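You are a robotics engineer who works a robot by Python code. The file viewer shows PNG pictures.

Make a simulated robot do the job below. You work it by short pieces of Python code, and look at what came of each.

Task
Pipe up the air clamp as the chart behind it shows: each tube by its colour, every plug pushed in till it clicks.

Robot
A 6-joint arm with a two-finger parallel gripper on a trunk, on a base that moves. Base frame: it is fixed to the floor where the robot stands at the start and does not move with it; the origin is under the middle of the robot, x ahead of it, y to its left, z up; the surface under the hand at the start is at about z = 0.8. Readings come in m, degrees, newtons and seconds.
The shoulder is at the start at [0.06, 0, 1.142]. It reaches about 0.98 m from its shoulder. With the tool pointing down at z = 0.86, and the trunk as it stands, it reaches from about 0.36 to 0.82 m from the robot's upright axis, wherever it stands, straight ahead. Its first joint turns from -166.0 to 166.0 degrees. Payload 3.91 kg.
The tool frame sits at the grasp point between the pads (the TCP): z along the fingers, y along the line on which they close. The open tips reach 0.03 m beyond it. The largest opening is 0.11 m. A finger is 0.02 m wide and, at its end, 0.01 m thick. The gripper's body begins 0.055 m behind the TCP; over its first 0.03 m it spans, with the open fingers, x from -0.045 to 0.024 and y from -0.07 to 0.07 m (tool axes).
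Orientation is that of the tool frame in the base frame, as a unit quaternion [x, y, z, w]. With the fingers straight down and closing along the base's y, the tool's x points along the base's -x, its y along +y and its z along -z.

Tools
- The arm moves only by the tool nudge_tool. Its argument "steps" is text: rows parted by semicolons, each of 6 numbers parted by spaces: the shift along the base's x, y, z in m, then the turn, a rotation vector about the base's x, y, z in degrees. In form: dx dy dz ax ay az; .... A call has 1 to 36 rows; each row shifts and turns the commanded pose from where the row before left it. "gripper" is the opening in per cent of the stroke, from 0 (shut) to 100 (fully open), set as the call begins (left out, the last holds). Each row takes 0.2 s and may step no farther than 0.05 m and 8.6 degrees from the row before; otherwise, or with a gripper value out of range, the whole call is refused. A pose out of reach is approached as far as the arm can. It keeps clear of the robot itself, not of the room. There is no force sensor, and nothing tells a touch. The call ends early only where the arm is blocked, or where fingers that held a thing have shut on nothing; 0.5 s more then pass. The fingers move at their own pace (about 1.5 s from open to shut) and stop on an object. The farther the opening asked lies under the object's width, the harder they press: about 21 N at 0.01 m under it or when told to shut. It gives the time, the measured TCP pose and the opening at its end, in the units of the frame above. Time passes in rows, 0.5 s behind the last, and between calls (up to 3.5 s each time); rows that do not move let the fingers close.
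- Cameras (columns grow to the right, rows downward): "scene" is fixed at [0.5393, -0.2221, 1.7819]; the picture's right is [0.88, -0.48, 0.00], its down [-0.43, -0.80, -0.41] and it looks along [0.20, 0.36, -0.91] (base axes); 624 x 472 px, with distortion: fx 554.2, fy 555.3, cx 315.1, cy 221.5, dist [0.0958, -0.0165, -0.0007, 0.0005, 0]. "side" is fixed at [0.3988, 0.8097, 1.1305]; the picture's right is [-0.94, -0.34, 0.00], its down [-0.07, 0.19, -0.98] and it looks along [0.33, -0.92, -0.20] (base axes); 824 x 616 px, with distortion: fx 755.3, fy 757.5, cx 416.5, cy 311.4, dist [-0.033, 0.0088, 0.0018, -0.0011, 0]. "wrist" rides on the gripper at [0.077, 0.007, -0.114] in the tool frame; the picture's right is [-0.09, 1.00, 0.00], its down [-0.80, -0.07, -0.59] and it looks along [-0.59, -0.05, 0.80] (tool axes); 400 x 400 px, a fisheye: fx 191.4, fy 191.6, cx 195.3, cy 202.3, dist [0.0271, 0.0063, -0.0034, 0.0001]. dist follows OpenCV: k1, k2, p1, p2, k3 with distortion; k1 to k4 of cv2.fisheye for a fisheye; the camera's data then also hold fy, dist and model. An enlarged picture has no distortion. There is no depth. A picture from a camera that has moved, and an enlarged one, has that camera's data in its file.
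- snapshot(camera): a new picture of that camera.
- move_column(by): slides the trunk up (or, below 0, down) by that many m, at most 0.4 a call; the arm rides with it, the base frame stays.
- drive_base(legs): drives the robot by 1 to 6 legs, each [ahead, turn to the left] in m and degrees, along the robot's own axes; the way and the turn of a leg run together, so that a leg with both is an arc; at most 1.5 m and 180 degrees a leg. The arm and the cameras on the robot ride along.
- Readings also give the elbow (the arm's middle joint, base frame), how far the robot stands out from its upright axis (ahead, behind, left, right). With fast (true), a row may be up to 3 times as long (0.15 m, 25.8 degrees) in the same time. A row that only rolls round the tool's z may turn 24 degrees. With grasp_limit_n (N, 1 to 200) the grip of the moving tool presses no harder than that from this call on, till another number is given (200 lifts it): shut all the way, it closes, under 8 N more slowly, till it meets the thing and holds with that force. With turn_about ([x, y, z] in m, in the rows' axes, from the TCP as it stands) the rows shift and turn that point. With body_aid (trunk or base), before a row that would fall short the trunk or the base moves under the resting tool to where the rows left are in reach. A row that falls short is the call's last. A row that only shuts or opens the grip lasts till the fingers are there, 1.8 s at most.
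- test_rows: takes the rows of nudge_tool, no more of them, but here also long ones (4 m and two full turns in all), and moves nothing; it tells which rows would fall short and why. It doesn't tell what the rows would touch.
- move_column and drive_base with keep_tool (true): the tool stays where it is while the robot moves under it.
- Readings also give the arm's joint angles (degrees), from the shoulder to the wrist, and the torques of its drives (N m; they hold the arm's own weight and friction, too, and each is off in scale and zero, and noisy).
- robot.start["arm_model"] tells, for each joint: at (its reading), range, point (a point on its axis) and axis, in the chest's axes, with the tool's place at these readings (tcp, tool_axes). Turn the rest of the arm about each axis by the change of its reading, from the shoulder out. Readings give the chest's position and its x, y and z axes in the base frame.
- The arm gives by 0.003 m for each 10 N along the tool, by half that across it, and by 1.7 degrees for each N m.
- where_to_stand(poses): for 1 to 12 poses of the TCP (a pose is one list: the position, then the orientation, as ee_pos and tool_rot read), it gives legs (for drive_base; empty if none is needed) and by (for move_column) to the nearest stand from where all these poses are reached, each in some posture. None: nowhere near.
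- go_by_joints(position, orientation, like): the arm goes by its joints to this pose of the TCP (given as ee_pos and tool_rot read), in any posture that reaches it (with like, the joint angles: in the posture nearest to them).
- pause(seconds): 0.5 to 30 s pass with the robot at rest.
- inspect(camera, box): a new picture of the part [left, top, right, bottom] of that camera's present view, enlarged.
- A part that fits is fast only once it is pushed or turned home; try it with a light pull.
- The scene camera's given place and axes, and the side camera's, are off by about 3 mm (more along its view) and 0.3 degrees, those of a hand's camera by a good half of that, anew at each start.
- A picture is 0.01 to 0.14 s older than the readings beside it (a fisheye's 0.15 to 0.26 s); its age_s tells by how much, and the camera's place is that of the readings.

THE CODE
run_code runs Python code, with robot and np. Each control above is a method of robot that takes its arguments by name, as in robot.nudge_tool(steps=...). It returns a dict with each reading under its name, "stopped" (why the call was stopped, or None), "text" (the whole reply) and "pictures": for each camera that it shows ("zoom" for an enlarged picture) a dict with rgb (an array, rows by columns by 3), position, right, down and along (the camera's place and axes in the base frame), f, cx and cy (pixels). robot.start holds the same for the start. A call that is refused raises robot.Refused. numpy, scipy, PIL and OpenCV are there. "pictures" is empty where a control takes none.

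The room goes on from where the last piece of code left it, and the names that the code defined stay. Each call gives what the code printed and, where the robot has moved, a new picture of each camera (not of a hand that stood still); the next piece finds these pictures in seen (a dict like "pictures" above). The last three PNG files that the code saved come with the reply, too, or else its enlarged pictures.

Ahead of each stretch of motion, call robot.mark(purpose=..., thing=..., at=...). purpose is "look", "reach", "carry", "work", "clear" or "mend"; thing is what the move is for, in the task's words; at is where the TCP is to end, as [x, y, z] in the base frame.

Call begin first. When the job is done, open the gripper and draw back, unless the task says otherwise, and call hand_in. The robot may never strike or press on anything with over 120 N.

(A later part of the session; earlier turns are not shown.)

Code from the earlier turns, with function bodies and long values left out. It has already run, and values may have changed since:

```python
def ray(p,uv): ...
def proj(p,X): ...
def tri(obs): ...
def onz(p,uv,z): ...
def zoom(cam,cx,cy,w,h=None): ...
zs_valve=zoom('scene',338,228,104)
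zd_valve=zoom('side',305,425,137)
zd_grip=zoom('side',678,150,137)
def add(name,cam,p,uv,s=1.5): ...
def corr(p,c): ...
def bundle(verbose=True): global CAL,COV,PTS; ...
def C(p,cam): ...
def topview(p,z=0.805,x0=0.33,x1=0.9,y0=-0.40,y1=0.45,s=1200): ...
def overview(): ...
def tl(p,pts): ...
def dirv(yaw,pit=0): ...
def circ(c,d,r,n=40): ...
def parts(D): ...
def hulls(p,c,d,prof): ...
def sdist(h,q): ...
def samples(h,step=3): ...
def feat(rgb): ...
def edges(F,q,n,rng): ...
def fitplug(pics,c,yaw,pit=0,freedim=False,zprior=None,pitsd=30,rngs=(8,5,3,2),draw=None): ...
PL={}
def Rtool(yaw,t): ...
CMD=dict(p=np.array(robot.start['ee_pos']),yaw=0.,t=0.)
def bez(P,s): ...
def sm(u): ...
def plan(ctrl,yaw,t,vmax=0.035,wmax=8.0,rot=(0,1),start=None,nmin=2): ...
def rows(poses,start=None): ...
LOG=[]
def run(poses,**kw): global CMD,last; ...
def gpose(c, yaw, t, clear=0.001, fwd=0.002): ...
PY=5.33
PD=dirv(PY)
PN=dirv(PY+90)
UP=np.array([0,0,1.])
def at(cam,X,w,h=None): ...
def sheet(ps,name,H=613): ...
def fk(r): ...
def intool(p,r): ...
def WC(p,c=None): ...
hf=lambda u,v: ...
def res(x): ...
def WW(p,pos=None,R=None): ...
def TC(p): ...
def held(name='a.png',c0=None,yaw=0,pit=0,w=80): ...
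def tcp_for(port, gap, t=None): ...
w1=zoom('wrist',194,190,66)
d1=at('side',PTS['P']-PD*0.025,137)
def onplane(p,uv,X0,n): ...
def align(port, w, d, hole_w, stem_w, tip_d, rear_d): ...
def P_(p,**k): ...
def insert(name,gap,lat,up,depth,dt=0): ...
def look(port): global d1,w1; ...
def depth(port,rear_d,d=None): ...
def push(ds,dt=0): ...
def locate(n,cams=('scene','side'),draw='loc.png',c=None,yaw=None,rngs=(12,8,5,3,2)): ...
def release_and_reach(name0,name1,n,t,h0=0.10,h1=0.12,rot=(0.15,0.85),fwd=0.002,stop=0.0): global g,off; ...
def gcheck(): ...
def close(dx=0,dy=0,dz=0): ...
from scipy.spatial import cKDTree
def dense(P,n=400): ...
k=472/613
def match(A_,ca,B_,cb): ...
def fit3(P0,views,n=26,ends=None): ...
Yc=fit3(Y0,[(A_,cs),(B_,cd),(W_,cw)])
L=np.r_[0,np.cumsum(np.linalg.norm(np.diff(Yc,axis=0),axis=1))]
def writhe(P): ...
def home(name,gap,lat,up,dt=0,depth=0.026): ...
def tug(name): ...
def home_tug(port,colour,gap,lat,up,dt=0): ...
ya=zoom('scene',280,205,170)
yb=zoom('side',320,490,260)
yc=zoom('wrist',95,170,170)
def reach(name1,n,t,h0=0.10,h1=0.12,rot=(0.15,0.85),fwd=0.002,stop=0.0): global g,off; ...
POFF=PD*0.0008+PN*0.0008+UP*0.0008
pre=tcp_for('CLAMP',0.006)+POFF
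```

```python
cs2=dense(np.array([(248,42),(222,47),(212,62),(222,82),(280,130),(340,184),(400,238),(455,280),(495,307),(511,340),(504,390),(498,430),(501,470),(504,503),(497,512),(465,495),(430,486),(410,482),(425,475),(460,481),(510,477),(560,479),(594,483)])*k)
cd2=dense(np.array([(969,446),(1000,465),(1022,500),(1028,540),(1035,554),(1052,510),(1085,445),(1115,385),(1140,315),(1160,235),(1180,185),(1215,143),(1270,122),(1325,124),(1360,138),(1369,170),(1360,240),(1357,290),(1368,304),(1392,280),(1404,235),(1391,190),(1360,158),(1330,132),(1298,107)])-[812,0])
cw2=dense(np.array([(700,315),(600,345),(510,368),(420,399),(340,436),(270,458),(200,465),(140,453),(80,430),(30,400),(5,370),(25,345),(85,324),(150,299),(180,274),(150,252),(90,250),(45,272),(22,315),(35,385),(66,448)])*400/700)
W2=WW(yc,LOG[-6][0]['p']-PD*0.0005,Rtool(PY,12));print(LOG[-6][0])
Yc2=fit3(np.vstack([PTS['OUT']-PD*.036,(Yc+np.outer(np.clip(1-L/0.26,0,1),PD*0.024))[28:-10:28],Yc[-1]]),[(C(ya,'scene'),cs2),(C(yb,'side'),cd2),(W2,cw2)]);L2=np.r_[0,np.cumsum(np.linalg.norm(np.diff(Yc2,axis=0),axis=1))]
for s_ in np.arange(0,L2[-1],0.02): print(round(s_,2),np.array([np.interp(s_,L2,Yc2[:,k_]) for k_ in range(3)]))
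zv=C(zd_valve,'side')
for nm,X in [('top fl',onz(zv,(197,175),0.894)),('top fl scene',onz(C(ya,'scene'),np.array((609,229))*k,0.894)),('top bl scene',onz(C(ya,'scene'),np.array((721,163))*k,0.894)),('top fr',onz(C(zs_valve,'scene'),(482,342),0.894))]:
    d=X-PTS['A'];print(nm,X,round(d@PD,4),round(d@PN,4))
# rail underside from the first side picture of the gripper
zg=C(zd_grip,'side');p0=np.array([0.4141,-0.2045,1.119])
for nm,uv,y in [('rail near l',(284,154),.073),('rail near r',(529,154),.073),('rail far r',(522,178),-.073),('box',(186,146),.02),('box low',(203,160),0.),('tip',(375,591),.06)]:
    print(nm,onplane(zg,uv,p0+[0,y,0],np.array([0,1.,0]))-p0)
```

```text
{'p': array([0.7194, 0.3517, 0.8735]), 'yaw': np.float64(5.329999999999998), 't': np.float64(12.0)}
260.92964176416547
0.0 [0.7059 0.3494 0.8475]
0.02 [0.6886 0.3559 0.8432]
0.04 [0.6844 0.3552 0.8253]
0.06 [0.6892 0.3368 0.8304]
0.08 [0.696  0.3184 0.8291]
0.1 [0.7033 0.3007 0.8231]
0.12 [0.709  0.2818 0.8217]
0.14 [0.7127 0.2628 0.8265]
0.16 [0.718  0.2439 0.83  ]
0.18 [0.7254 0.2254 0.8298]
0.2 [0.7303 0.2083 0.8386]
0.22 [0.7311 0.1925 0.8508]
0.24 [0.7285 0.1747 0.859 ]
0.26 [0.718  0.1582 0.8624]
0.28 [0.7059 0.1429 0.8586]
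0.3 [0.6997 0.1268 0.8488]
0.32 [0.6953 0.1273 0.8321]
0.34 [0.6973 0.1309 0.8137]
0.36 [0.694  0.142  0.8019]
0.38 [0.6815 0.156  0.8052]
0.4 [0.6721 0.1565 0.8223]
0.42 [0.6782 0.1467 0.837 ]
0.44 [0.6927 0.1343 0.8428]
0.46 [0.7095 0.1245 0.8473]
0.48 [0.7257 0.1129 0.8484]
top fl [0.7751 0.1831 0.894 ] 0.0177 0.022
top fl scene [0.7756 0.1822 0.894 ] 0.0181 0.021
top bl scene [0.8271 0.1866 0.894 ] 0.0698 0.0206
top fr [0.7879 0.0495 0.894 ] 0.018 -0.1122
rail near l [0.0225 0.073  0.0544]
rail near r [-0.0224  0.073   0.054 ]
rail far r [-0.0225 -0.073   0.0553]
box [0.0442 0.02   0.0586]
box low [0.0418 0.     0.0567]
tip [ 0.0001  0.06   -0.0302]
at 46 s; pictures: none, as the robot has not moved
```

```python
def boxpts(x,y,z,st=0.002):
    g=[np.linspace(a,b,max(2,int(abs(b-a)/st)+1)) for a,b in(x,y,z)];P=np.stack(np.meshgrid(*g,indexing='ij'),-1)
    m=np.ones(P.shape[:3],bool);m[1:-1,1:-1,1:-1]=False;return P[m]
BODY=np.vstack([boxpts((-.0235,.0235),(-.073,.073),(-.085,-.054)),boxpts((-.045,-.0235),(-.02,.02),(-.09,-.056))])
def fingers(w):
    o=[]
    for s_ in(1,-1): o.append(np.vstack([boxpts((-.0105,.0105),(s_*w/2,s_*(w/2+.0105)),(0.003,.03)),boxpts((-.0105,.0105),(s_*w/2,s_*(w/2+.015)),(-.054,.003))]))
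    return o
def dbox(P,o,lo,hi):
    Q=(P-o)@np.stack([PD,PN,UP],1);d=np.maximum(np.array(lo)-Q,Q-np.array(hi));return (np.linalg.norm(np.maximum(d,0),axis=1)+np.minimum(d.max(1),0)).min()
oA=PTS['A']*[1,1,0];oO=PTS['OUT']*[1,1,0]
def clear(ps,w=0.033,Y=None):
    R=Rtool(ps['yaw'],ps['t']);B=ps['p']+BODY@R.T;F=[ps['p']+f@R.T for f in fingers(w)];T=cKDTree(Yc2 if Y is None else Y);Al=np.vstack([B]+F)
    return dict(valve=round(dbox(Al,oA,(.015,-.115,.8),(.073,.0245,.894))*1e3,1),reg=round(dbox(Al,oO,(.002,-.029,.8),(.075,.029,.935))*1e3,1),yL=round(T.query(F[0])[0].min()*1e3-2.5,1),yR=round(T.query(F[1])[0].min()*1e3-2.5,1),yB=round(T.query(B)[0].min()*1e3-2.5,1),zmin=round(Al[:,2].min(),4))
for t in(10,14,17,20,23,26):
    for dy in(0,-5,-10):
        g_,o_=gpose(PL['B2'][:3]/1000,40.9+dy,t);print(t,dy,clear(dict(p=g_,yaw=40.9+dy,t=t)),o_[2].round(4))
for n in('B1','B2'): x,e=locate(n,rngs=(5,3,2),draw='loc%s.png'%n)
```

```text
10 0 {'valve': np.float64(-4.8), 'reg': np.float64(69.4), 'yL': np.float64(-1.8), 'yR': np.float64(-2.1), 'yB': np.float64(19.5), 'zmin': np.float64(0.8027)} 0.0256
10 -5 {'valve': np.float64(-3.8), 'reg': np.float64(63.0), 'yL': np.float64(-1.9), 'yR': np.float64(-2.1), 'yB': np.float64(19.0), 'zmin': np.float64(0.8027)} 0.0256
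10 -10 {'valve': np.float64(-2.7), 'reg': np.float64(56.8), 'yL': np.float64(-1.7), 'yR': np.float64(-1.8), 'yB': np.float64(18.5), 'zmin': np.float64(0.8027)} 0.0256
14 0 {'valve': np.float64(-3.4), 'reg': np.float64(75.3), 'yL': np.float64(-1.9), 'yR': np.float64(-2.0), 'yB': np.float64(16.6), 'zmin': np.float64(0.8027)} 0.0264
14 -5 {'valve': np.float64(-2.1), 'reg': np.float64(69.0), 'yL': np.float64(-1.6), 'yR': np.float64(-1.9), 'yB': np.float64(16.3), 'zmin': np.float64(0.8027)} 0.0264
14 -10 {'valve': np.float64(1.0), 'reg': np.float64(62.7), 'yL': np.float64(-1.8), 'yR': np.float64(-2.0), 'yB': np.float64(16.1), 'zmin': np.float64(0.8027)} 0.0264
17 0 {'valve': np.float64(-2.3), 'reg': np.float64(79.0), 'yL': np.float64(-2.0), 'yR': np.float64(-2.2), 'yB': np.float64(14.4), 'zmin': np.float64(0.8027)} 0.027
17 -5 {'valve': np.float64(-0.7), 'reg': np.float64(73.5), 'yL': np.float64(-1.7), 'yR': np.float64(-1.9), 'yB': np.float64(14.3), 'zmin': np.float64(0.8027)} 0.027
17 -10 {'valve': np.float64(5.0), 'reg': np.float64(67.1), 'yL': np.float64(-1.8), 'yR': np.float64(-1.7), 'yB': np.float64(14.4), 'zmin': np.float64(0.8027)} 0.027
20 0 {'valve': np.float64(-0.9), 'reg': np.float64(81.2), 'yL': np.float64(-2.0), 'yR': np.float64(-1.9), 'yB': np.float64(12.2), 'zmin': np.float64(0.8027)} 0.0276
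20 -5 {'valve': np.float64(3.3), 'reg': np.float64(78.1), 'yL': np.float64(-1.8), 'yR': np.float64(-1.7), 'yB': np.float64(12.4), 'zmin': np.float64(0.8027)} 0.0276
20 -10 {'valve': np.float64(9.2), 'reg': np.float64(71.7), 'yL': np.float64(-2.2), 'yR': np.float64(-2.0), 'yB': np.float64(12.7), 'zmin': np.float64(0.8027)} 0.0276
23 0 {'valve': np.float64(1.3), 'reg': np.float64(81.5), 'yL': np.float64(-2.1), 'yR': np.float64(-1.8), 'yB': np.float64(10.1), 'zmin': np.float64(0.8027)} 0.0282
23 -5 {'valve': np.float64(7.2), 'reg': np.float64(80.0), 'yL': np.float64(-1.7), 'yR': np.float64(-2.0), 'yB': np.float64(10.4), 'zmin': np.float64(0.8027)} 0.0282
23 -10 {'valve': np.float64(13.4), 'reg': np.float64(76.2), 'yL': np.float64(-1.4), 'yR': np.float64(-2.3), 'yB': np.float64(11.0), 'zmin': np.float64(0.8027)} 0.0282
26 0 {'valve': np.float64(5.1), 'reg': np.float64(81.8), 'yL': np.float64(-1.9), 'yR': np.float64(-2.0), 'yB': np.float64(8.1), 'zmin': np.float64(0.8027)} 0.0289
26 -5 {'valve': np.float64(11.2), 'reg': np.float64(80.3), 'yL': np.float64(-2.0), 'yR': np.float64(-2.3), 'yB': np.float64(8.5), 'zmin': np.float64(0.8027)} 0.0289
26 -10 {'valve': np.float64(17.6), 'reg': np.float64(79.1), 'yL': np.float64(-2.2), 'yR': np.float64(-1.7), 'yB': np.float64(9.3), 'zmin': np.float64(0.8027)} 0.0289
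B1 [709.54 249.2  809.3   40.93  -0.05] 0.26 was [709.58 249.15 809.26  40.92  -0.16]
B2 [734.92 219.9  809.26  40.74  -0.24] 0.29 was [735.08 219.8  809.17  40.91  -0.38]
at 46 s; pictures: locB1.png, locB2.png
```

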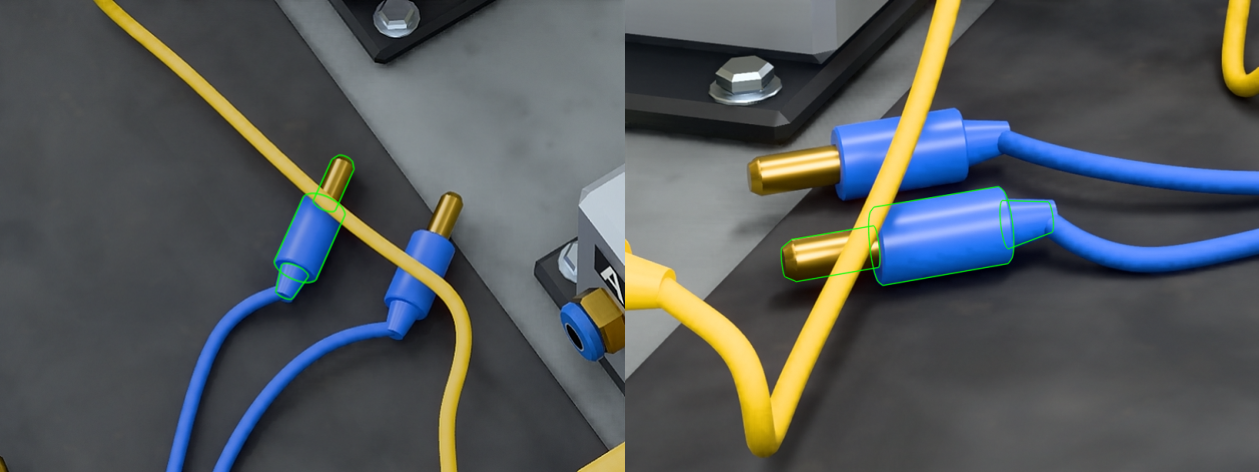

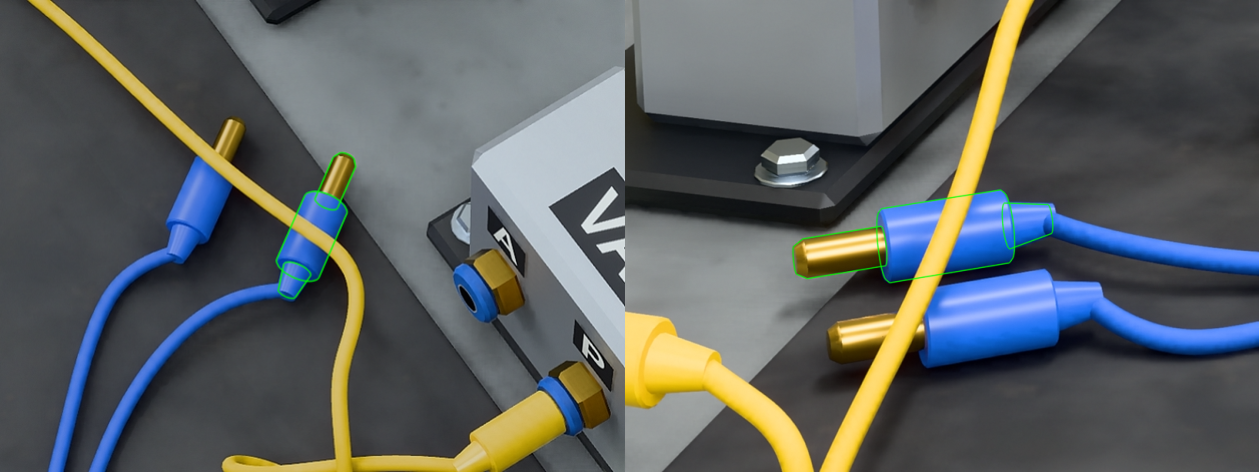

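```python
sc=C(ya,'scene')
b1t=dense([onz(sc,np.array(q)*k,z) for q,z in [((368,313),.809),((335,324),.807),((310,355),.805),((290,405),.805),((262,475),.805),((228,550),.806)]],100)
b2t=dense([onz(sc,np.array(q)*k,z) for q,z in [((460,341),.809),((415,346),.807),((370,372),.805),((330,420),.805),((300,480),.805),((272,560),.806)]],100)
def plugpts(n):
    c=PL[n][:3]/1000;d=dirv(PL[n][3])
    return np.vstack([circ(c+d*s_,d,.0075 if abs(s_)<=.0131 else .0045,20) for s_ in np.arange(-.023,.0311,.002)])
def bclear(ps,w=0.033,names=('B1','B2'),tubes=None):
    R=Rtool(ps['yaw'],ps['t']);F=np.vstack([ps['p']+f@R.T for f in fingers(w)])
    return dict(plugs=round(cKDTree(np.vstack([plugpts(n) for n in names])).query(F)[0].min()*1e3,1),tubes=round(cKDTree(np.vstack(tubes or [b1t,b2t])).query(F)[0].min()*1e3-2.6,1))
fmt=lambda d:' '.join('%s=%s'%(a,b) for a,b in d.items())
yw=34.3;g_,o_=gpose([0.735,0.2199,0.8093],yw,20,clear=0.0007,fwd=0.003);print(g_,o_)
for dlt in [(-.06,-.002,.08),(-.06,-.002,.05),(-.056,-.002,.03),(-.05,-.003,.02),(-.04,-.005,.017),(-.03,-.007,.016),(-.02,-.007,.014),(-.012,-.005,.010),(-.005,-.003,.005),(0,0,0)]:
    ps=dict(p=g_+dlt,yaw=yw,t=20);print(dlt,fmt(clear(ps)),fmt(bclear(ps)))
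```

```text
[0.7249 0.213  0.8343] [-0.003   0.      0.0277]
(-0.06, -0.002, 0.08) valve=76.9 reg=112.7 yL=72.9 yR=48.4 yB=102.5 zmin=0.8825 plugs=77.6 tubes=75.2
(-0.06, -0.002, 0.05) valve=76.9 reg=112.7 yL=52.2 yR=33.8 yB=74.3 zmin=0.8525 plugs=49.9 tubes=45.2
(-0.056, -0.002, 0.03) valve=68.4 reg=108.7 yL=40.7 yR=28.1 yB=54.3 zmin=0.8325 plugs=30.2 tubes=25.2
(-0.05, -0.003, 0.02) valve=59.2 reg=105.8 yL=34.2 yR=24.3 yB=43.3 zmin=0.8225 plugs=18.5 tubes=15.0
(-0.04, -0.005, 0.017) valve=49.0 reg=101.8 yL=25.7 yR=17.0 yB=38.0 zmin=0.8195 plugs=12.4 tubes=11.7
(-0.03, -0.007, 0.016) valve=39.5 reg=98.2 yL=17.3 yR=7.3 yB=34.6 zmin=0.8185 plugs=9.0 tubes=10.9
(-0.02, -0.007, 0.014) valve=29.6 reg=93.5 yL=9.0 yR=-1.6 yB=30.1 zmin=0.8165 plugs=5.0 tubes=6.8
(-0.012, -0.005, 0.01) valve=20.5 reg=88.5 yL=2.6 yR=-2.4 yB=24.2 zmin=0.8125 plugs=2.2 tubes=4.6
(-0.005, -0.003, 0.005) valve=12.0 reg=82.7 yL=-1.6 yR=-1.8 yB=18.0 zmin=0.8075 plugs=2.4 tubes=8.9
(0, 0, 0) valve=6.0 reg=77.0 yL=-1.7 yR=-2.0 yB=12.3 zmin=0.8025 plugs=3.0 tubes=11.4
at 46 s; pictures: none, as the robot has not moved
```

```python
OFFS=np.array([0.0007,0.0006,-0.0003])
g,off=gpose(np.array([0.735,0.2199,0.8093])+OFFS-dirv(131)*0.0005,yw,20,clear=0.0007,fwd=0.003)
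W=g+[-0.036,-0.010,0.013];back=-Rtool(CMD['yaw'],CMD['t'])[:,2]
ps=plan([CMD['p']+back*0.06,CMD['p']+back*0.10+[-0.02,0,0],W+[-0.04,-0.005,0.14],W+[-0.025,0.003,0.05],W],yw,20,vmax=0.04,rot=(0.15,0.85))
cl=[clear(p_,0.030) for p_ in ps];print({k_:min(c_[k_] for c_ in cl) for k_ in cl[0]},fmt(bclear(ps[-1],0.03)))
assert min(min(c_['yL'],c_['yR'],c_['yB'],c_['valve']) for c_ in cl)>5
robot.mark(purpose='clear',thing='red plug in cylinder port CLAMP',at=CMD['p'].tolist())
run([dict(CMD)],gripper=27)
robot.mark(purpose='reach',thing='blue tube, first plug',at=g.tolist())
run(ps)
def look2():
    gw=zoom('wrist',185,175,150);gs=at('side',CMD['p']+PD*0.02,220);sheet([gw],'a.png',800);sheet([gs],'b.png');return gw,gs
gw,gs=look2()
```

```text
{'valve': np.float64(43.4), 'reg': np.float64(103.4), 'yL': np.float64(23.3), 'yR': np.float64(13.9), 'yB': np.float64(33.5), 'zmin': np.float64(0.8152)} plugs=7.9 tubes=8.3
t 46.5 rows 1 stopped None pos [0.7633, -0.1116, 0.873] err mm [-1.1  0.2  0.1] rot err [ 0.09  0.08 -0.03] grip 0.0296
   q [9.8, 63.0, 0.0, 67.9, 4.5, 39.4, -18.3] tau [-1.4, -29.07, -1.55, -5.81, 0.05, 0.11, -0.23] chest [-0.0009, -0.0005, 1.1415]
t 50.1 rows 16 stopped None pos [0.689, 0.2048, 0.8476] err mm [-0.9  1.6  0.6] rot err [ 0.15 -0.08 -0.14] grip 0.0296
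   q [-16.1, 57.3, 0.0, 88.8, 23.0, 15.9, -39.3] tau [-1.09, -27.17, -1.53, -4.37, 0.16, -0.1, -0.26] chest [-0.001, -0.0004, 1.1415]
at 50 s; pictures: scene, wrist, side, a.png, b.png
```

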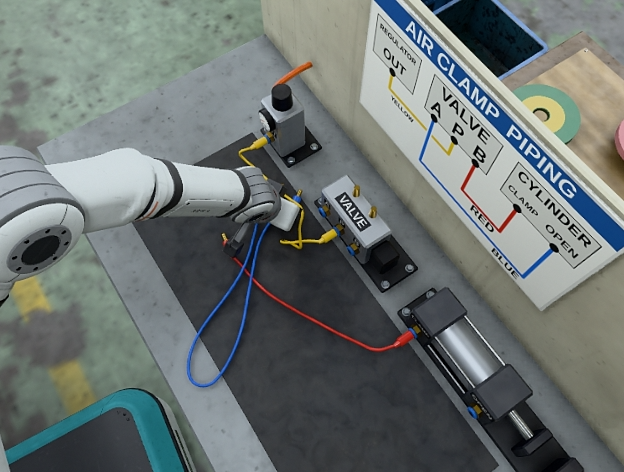

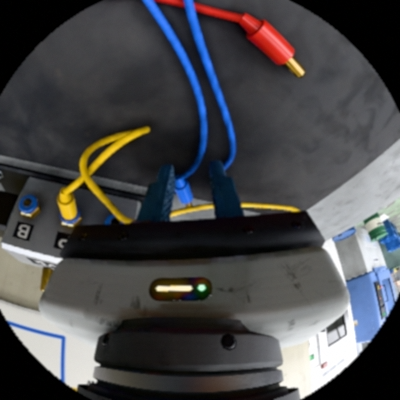

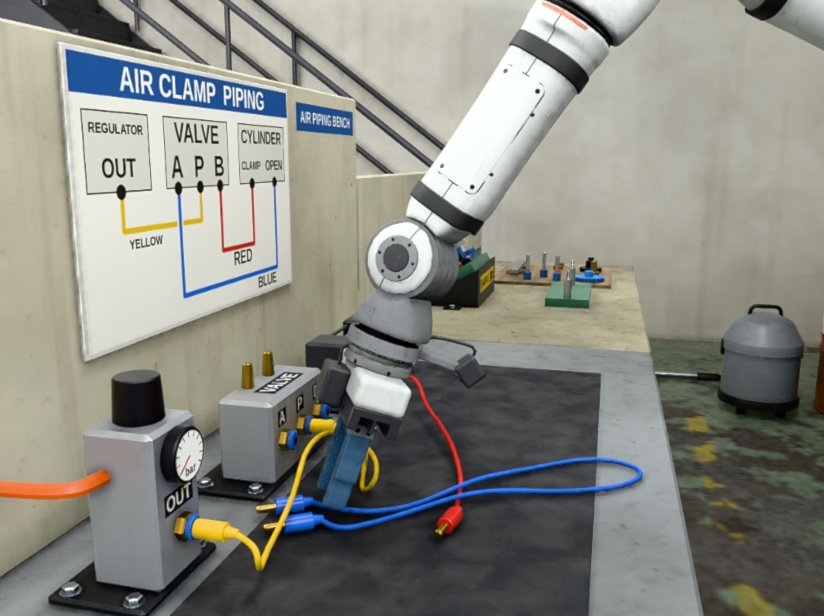

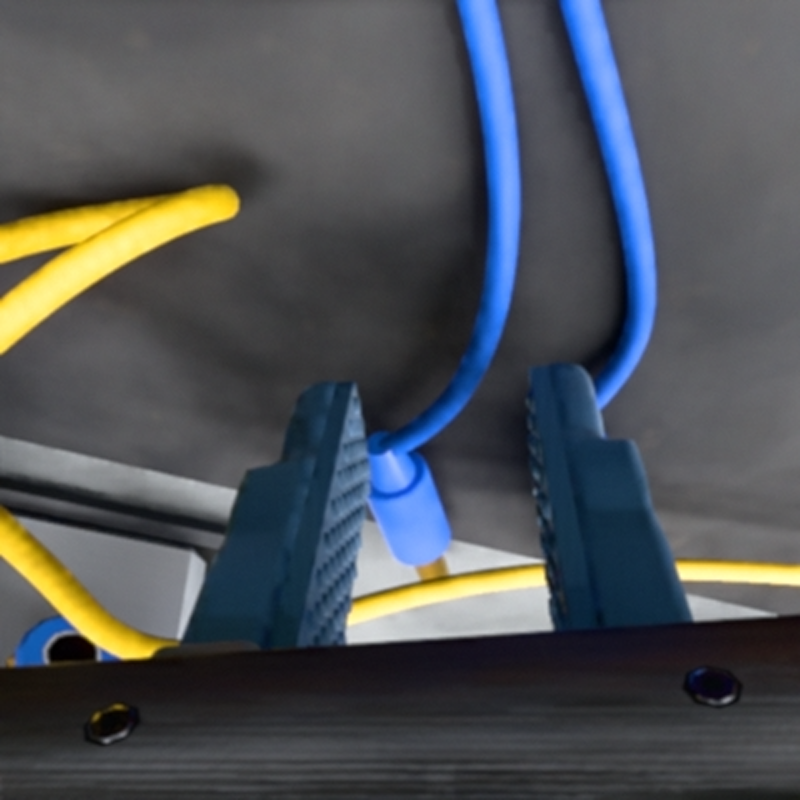

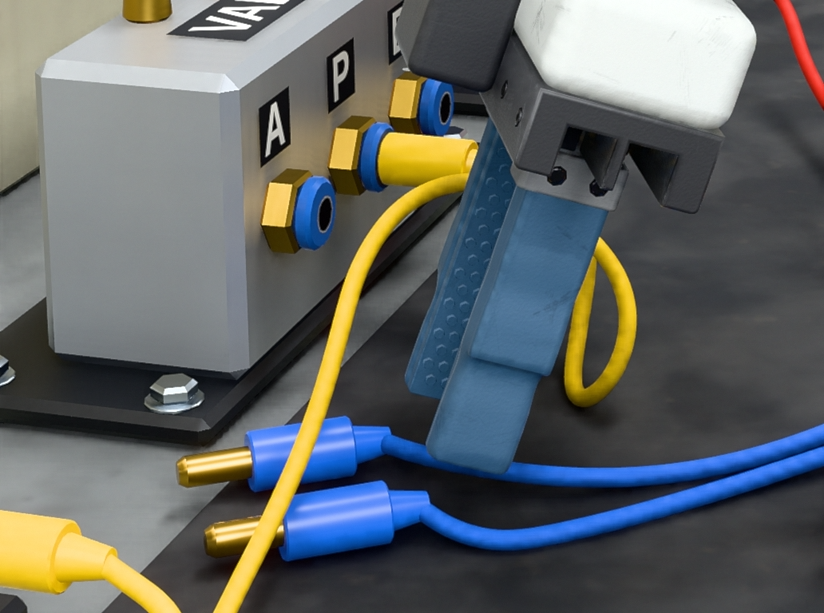

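```python
ps=plan([g+[-0.014,-0.009,0.007],g],yw,20,vmax=0.012)
print([fmt(bclear(p_,0.03)) for p_ in ps])
run(ps)
gw2,gs2=look2();sheet([gw2,gs2],'c.png')
gw=zoom('wrist',192,180,80)
x,e=fitplug([TC(gw)],Rtool(0,CMD['t'])@off,6.5,0,pitsd=0.02,rngs=(14,8,5,3,2),draw='a.png');print(x[:4],e,Rtool(0,20)@off*1e3)
```

```text
['plugs=5.7 tubes=6.9', 'plugs=2.5 tubes=3.9', 'plugs=2.7 tubes=5.3', 'plugs=4.2 tubes=9.3', 'plugs=4.8 tubes=10.8']
t 51.6 rows 5 stopped None pos [0.7245, 0.2136, 0.8343] err mm [-1.4  0.4  0.3] rot err [-0.01 -0.01 -0.05] grip 0.03
   q [-16.0, 62.4, 0.0, 79.1, 18.0, 20.3, -34.1] tau [-1.43, -28.52, -1.45, -5.11, 0.26, -0.27, -0.32] chest [-0.0009, -0.0005, 1.1415]
[ 12.1923   0.0653 -25.0023   6.3414] 0.2620530207629912 [ 12.2852   0.     -24.982 ]
at 52 s; pictures: scene, wrist, side, b.png, c.png, a.png
```

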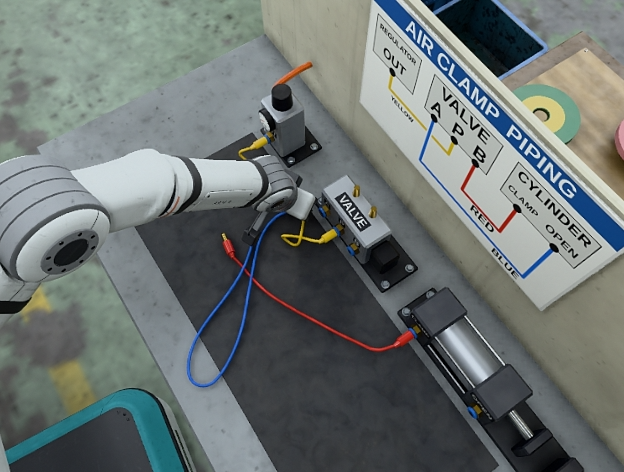

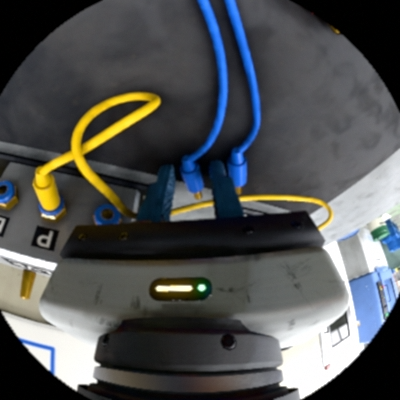

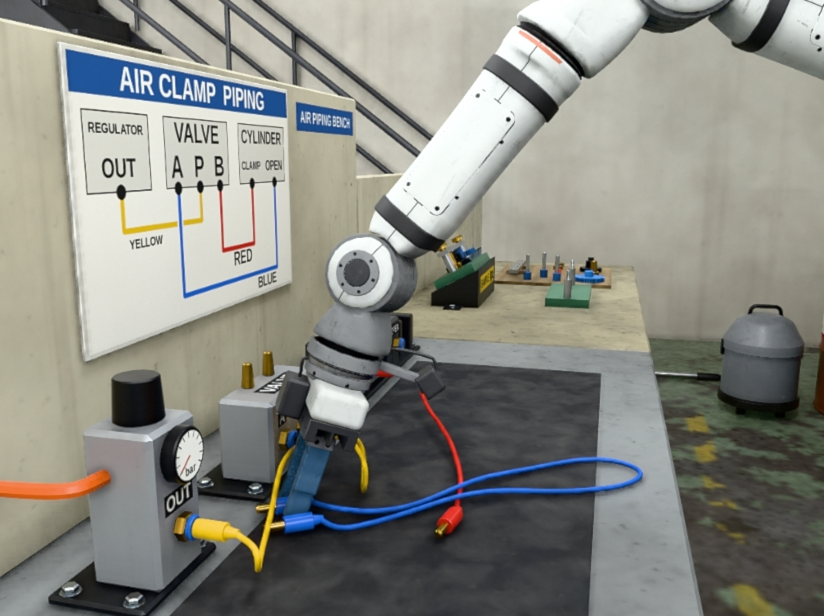

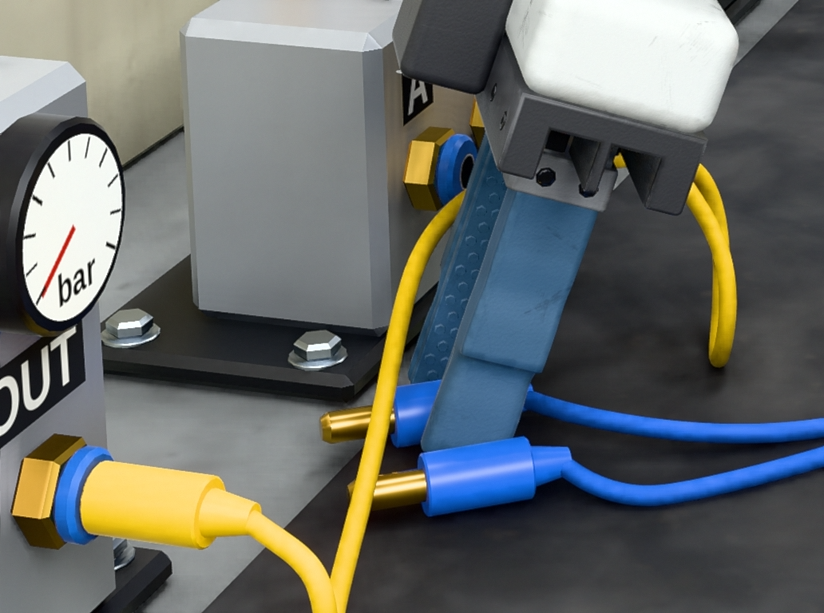

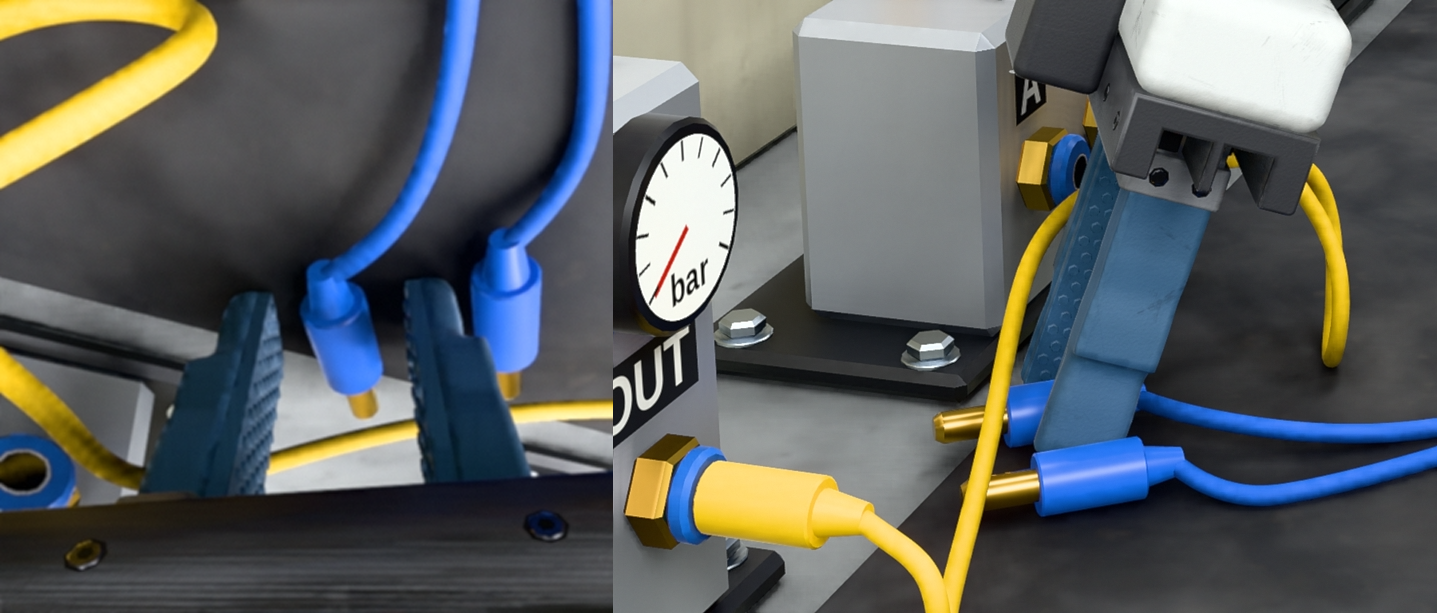

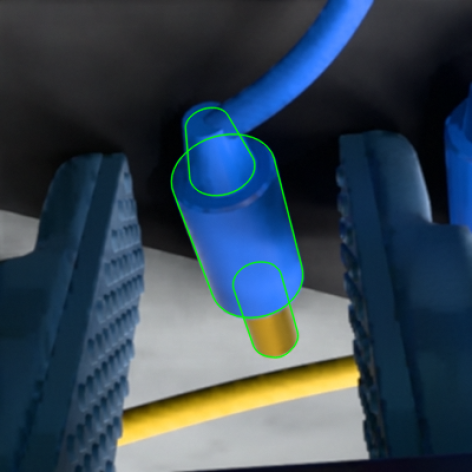

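```python
close()
gw=zoom('wrist',194,190,66);gs=at('side',CMD['p']-UP*0.01,137);sheet([gw,gs],'a.png');ov=overview()
```

```text
t 52.3 rows 1 stopped None pos [0.7248, 0.2136, 0.8342] err mm [-1.1  0.4  0.2] rot err [-0.01 -0.01 -0.05] grip 0.0139
   q [-16.0, 62.4, 0.0, 79.1, 18.0, 20.3, -34.1] tau [-1.34, -28.63, -1.68, -4.83, 0.23, -0.12, -0.31] chest [-0.001, -0.0005, 1.1415]
at 52 s; pictures: scene, wrist, side, a.png, top.png
```

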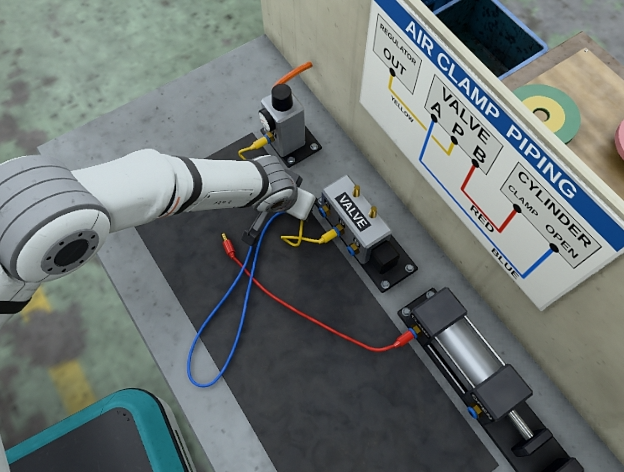

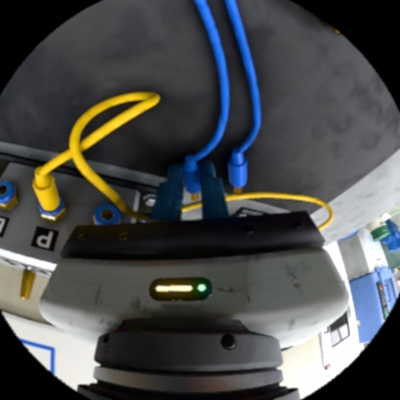

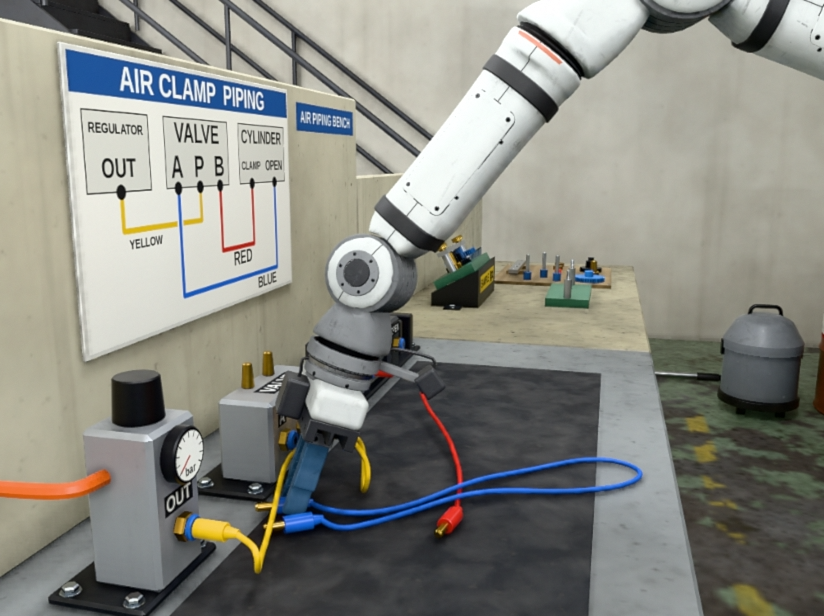

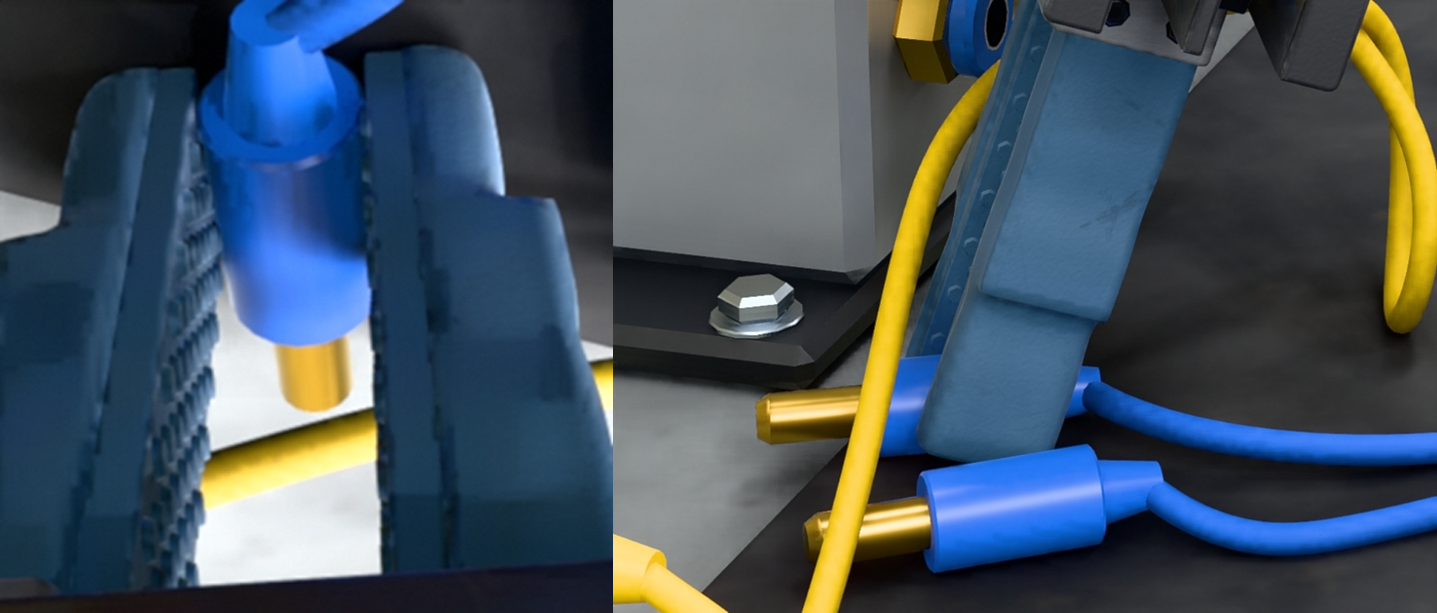

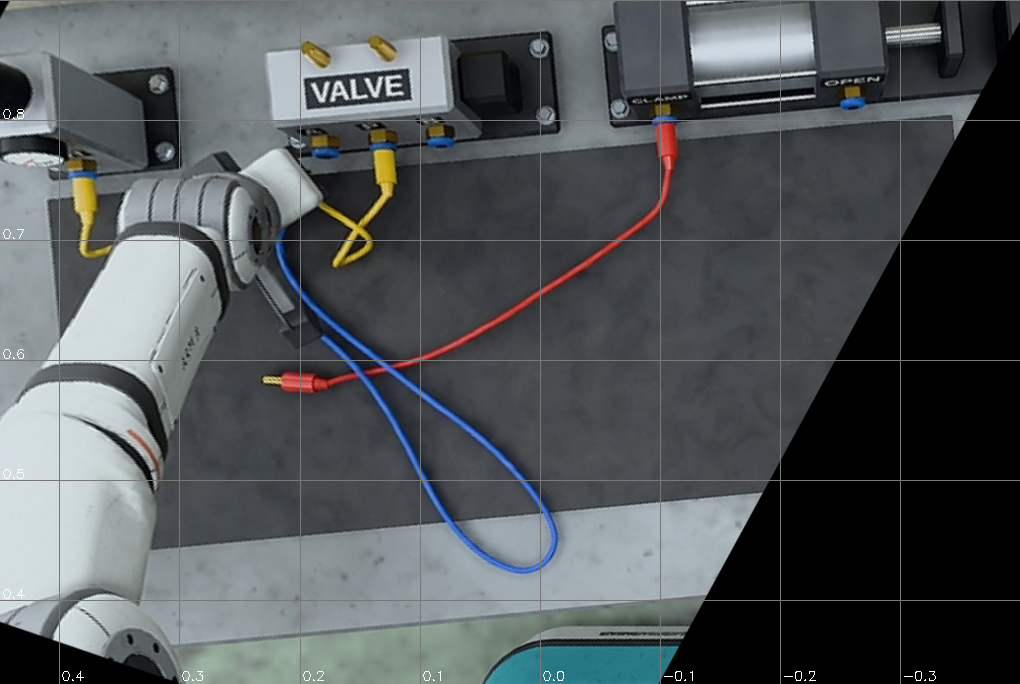

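```python
POFF=PD*0.0008+PN*0.0003+UP*0.0002
pre=tcp_for('OPEN',0.006)+POFF
p0=CMD['p']
ps=plan([p0+[-0.055,-0.03,0.008],p0+[-0.10,-0.04,0.0],p0+[-0.09,-0.03,0.12],[0.68,0.18,1.15],[0.73,-0.10,1.17],pre-PD*0.08+UP*0.03,pre],PY,20,vmax=0.042,rot=(0.25,0.85))
def heldpts(p_):
    c=p_['p']+Rtool(p_['yaw'],p_['t'])@off;d=dirv(p_['yaw'])
    return np.vstack([circ(c+d*s_,d,.0075 if abs(s_)<=.0131 else .0045,20) for s_ in np.arange(-.023,.0311,.002)])
for p_ in ps: print(p_['p'],round(p_['yaw']),fmt(clear(p_,0.015)),'plug-yel',round(cKDTree(Yc2).query(heldpts(p_))[0].min()*1e3-2.5,1),fmt(bclear(p_,0.015,('B1',),[b1t])))
print(robot.test_rows(steps=rows(ps))['text'])
```

```text
[0.7232 0.2117 0.8344] 34 valve=7.8 reg=79.0 yL=-1.8 yR=-1.8 yB=12.6 zmin=0.8026 plug-yel 12.4 plugs=11.7 tubes=17.6
[0.7153 0.2076 0.8354] 34 valve=16.1 reg=87.8 yL=2.1 yR=-2.0 yB=15.2 zmin=0.8036 plug-yel 11.1 plugs=10.6 tubes=14.0
[0.7025 0.2015 0.8374] 34 valve=29.5 reg=99.8 yL=14.8 yR=8.5 yB=21.3 zmin=0.8056 plug-yel 10.4 plugs=8.9 tubes=11.8
[0.6856 0.194  0.8428] 34 valve=47.5 reg=113.6 yL=30.3 yR=22.2 yB=32.5 zmin=0.811 plug-yel 8.0 plugs=13.0 tubes=14.1
[0.6689 0.1865 0.8574] 34 valve=67.9 reg=128.4 yL=34.7 yR=14.4 yB=52.4 zmin=0.8256 plug-yel 20.4 plugs=33.1 tubes=24.3
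[0.6588 0.1794 0.8819] 34 valve=87.2 reg=140.8 yL=39.0 yR=19.5 yB=79.6 zmin=0.8501 plug-yel 29.3 plugs=58.6 tubes=44.9
[0.655  0.1706 0.9113] 34 valve=91.7 reg=152.9 yL=55.2 yR=40.0 yB=110.1 zmin=0.8795 plug-yel 43.5 plugs=87.5 tubes=74.2
[0.6555 0.1582 0.9428] 34 valve=95.5 reg=163.0 yL=73.4 yR=61.7 yB=142.1 zmin=0.9111 plug-yel 58.9 plugs=119.5 tubes=107.2
[0.6591 0.1405 0.9744] 32 valve=106.4 reg=177.3 yL=94.7 yR=90.4 yB=174.2 zmin=0.9426 plug-yel 83.0 plugs=154.0 tubes=142.0
[0.6648 0.1164 1.0036] 31 valve=121.9 reg=201.0 yL=120.5 yR=120.8 yB=204.4 zmin=0.9718 plug-yel 111.4 plugs=189.8 tubes=176.7
[0.6716 0.0855 1.0275] 28 valve=137.4 reg=233.2 yL=146.8 yR=151.4 yB=229.9 zmin=0.9958 plug-yel 141.2 plugs=225.7 tubes=209.2
[0.6787 0.0488 1.0437] 26 valve=148.8 reg=270.2 yL=172.2 yR=180.5 yB=247.9 zmin=1.0119 plug-yel 169.4 plugs=260.0 tubes=239.4
[0.6852 0.0088 1.0508] 23 valve=158.0 reg=308.8 yL=194.3 yR=203.4 yB=260.1 zmin=1.019 plug-yel 190.2 plugs=291.6 tubes=266.7
[ 0.6908 -0.032   1.0493] 21 valve=163.6 reg=343.7 yL=211.9 yR=225.1 yB=269.8 zmin=1.0175 plug-yel 210.7 plugs=320.3 tubes=291.0
[ 0.6953 -0.0715  1.0406] 18 valve=172.2 reg=370.9 yL=229.5 yR=246.2 yB=277.3 zmin=1.0088 plug-yel 231.2 plugs=346.4 tubes=312.9
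[ 0.699  -0.1086  1.0265] 15 valve=185.1 reg=396.3 yL=247.5 yR=267.0 yB=280.7 zmin=0.9947 plug-yel 251.7 plugs=370.2 tubes=333.1
[ 0.7022 -0.1423  1.0086] 13 valve=201.1 reg=419.8 yL=265.6 yR=287.1 yB=284.4 zmin=0.9768 plug-yel 272.1 plugs=392.1 tubes=351.8
[ 0.7053 -0.1723  0.9883] 10 valve=218.7 reg=441.4 yL=283.4 yR=306.5 yB=288.9 zmin=0.9565 plug-yel 291.3 plugs=412.0 tubes=369.3
[ 0.7086 -0.1983  0.9667] 8 valve=232.1 reg=460.8 yL=300.5 yR=324.5 yB=294.0 zmin=0.9349 plug-yel 309.2 plugs=429.8 tubes=385.5
[ 0.7124 -0.2201  0.9451] 7 valve=235.9 reg=477.9 yL=316.1 yR=340.9 yB=299.4 zmin=0.9133 plug-yel 325.6 plugs=445.3 tubes=400.1
[ 0.7172 -0.2377  0.9244] 6 valve=240.2 reg=492.3 yL=329.8 yR=354.9 yB=304.4 zmin=0.8926 plug-yel 339.7 plugs=458.5 tubes=412.9
[ 0.7233 -0.2508  0.9057] 5 valve=243.9 reg=503.5 yL=340.3 yR=366.1 yB=308.4 zmin=0.874 plug-yel 350.9 plugs=468.8 tubes=422.3
[ 0.7311 -0.2593  0.8904] 5 valve=245.9 reg=510.9 yL=346.6 yR=373.9 yB=310.8 zmin=0.8586 plug-yel 358.8 plugs=474.9 tubes=429.4
[ 0.74   -0.2632  0.8799] 5 valve=245.6 reg=514.4 yL=349.7 yR=378.1 yB=311.3 zmin=0.8481 plug-yel 363.1 plugs=477.9 tubes=433.9
[ 0.7474 -0.2639  0.8749] 5 valve=244.1 reg=515.0 yL=350.4 yR=379.3 yB=310.6 zmin=0.8432 plug-yel 364.3 plugs=478.4 tubes=436.0
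[ 0.7503 -0.2637  0.8737] 5 valve=243.2 reg=514.8 yL=350.4 yR=379.4 yB=310.1 zmin=0.8419 plug-yel 364.4 plugs=478.4 tubes=436.6
every row is in reach
at 52 s; pictures: scene, wrist, side
```

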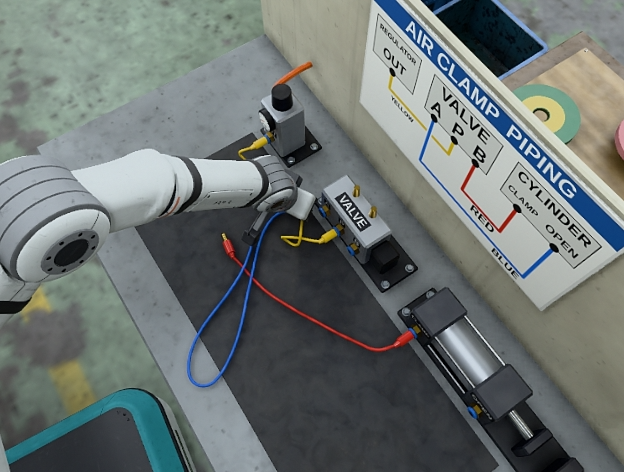

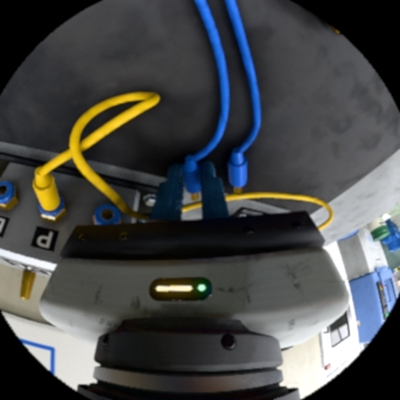

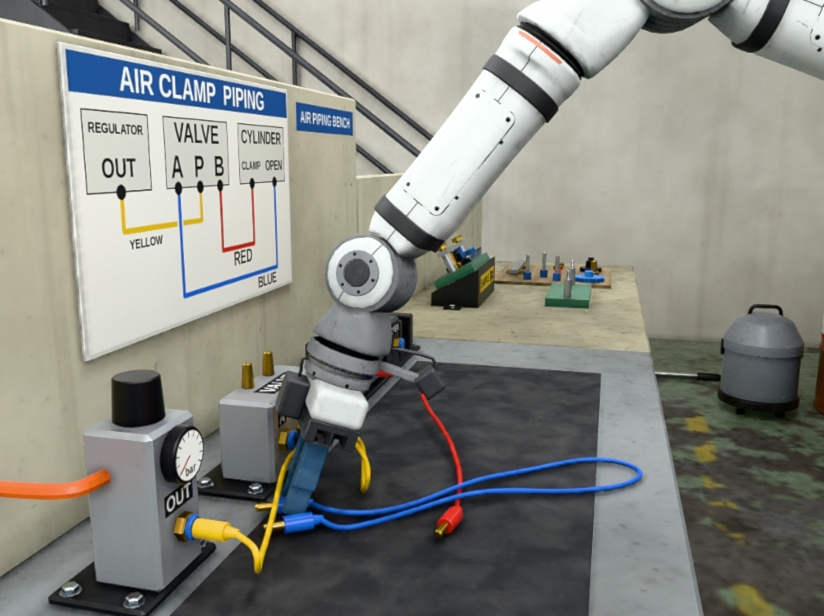

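```python
robot.mark(purpose='carry',thing='blue plug to cylinder port OPEN',at=pre.tolist())
run(ps);look('OPEN');ov=overview()
```

```text
t 57.9 rows 26 stopped None pos [0.7503, -0.2631, 0.8748] err mm [0.  0.6 1.1] rot err [0.09 0.29 0.04] grip 0.0138
   q [23.5, 63.7, 0.0, 67.8, 18.0, 32.3, -42.8] tau [-1.46, -30.21, -1.53, -5.56, 0.3, -0.2, -0.33] chest [-0.0009, -0.0006, 1.1415]
at 58 s; pictures: scene, wrist, side, a.png, b.png, top.png
```

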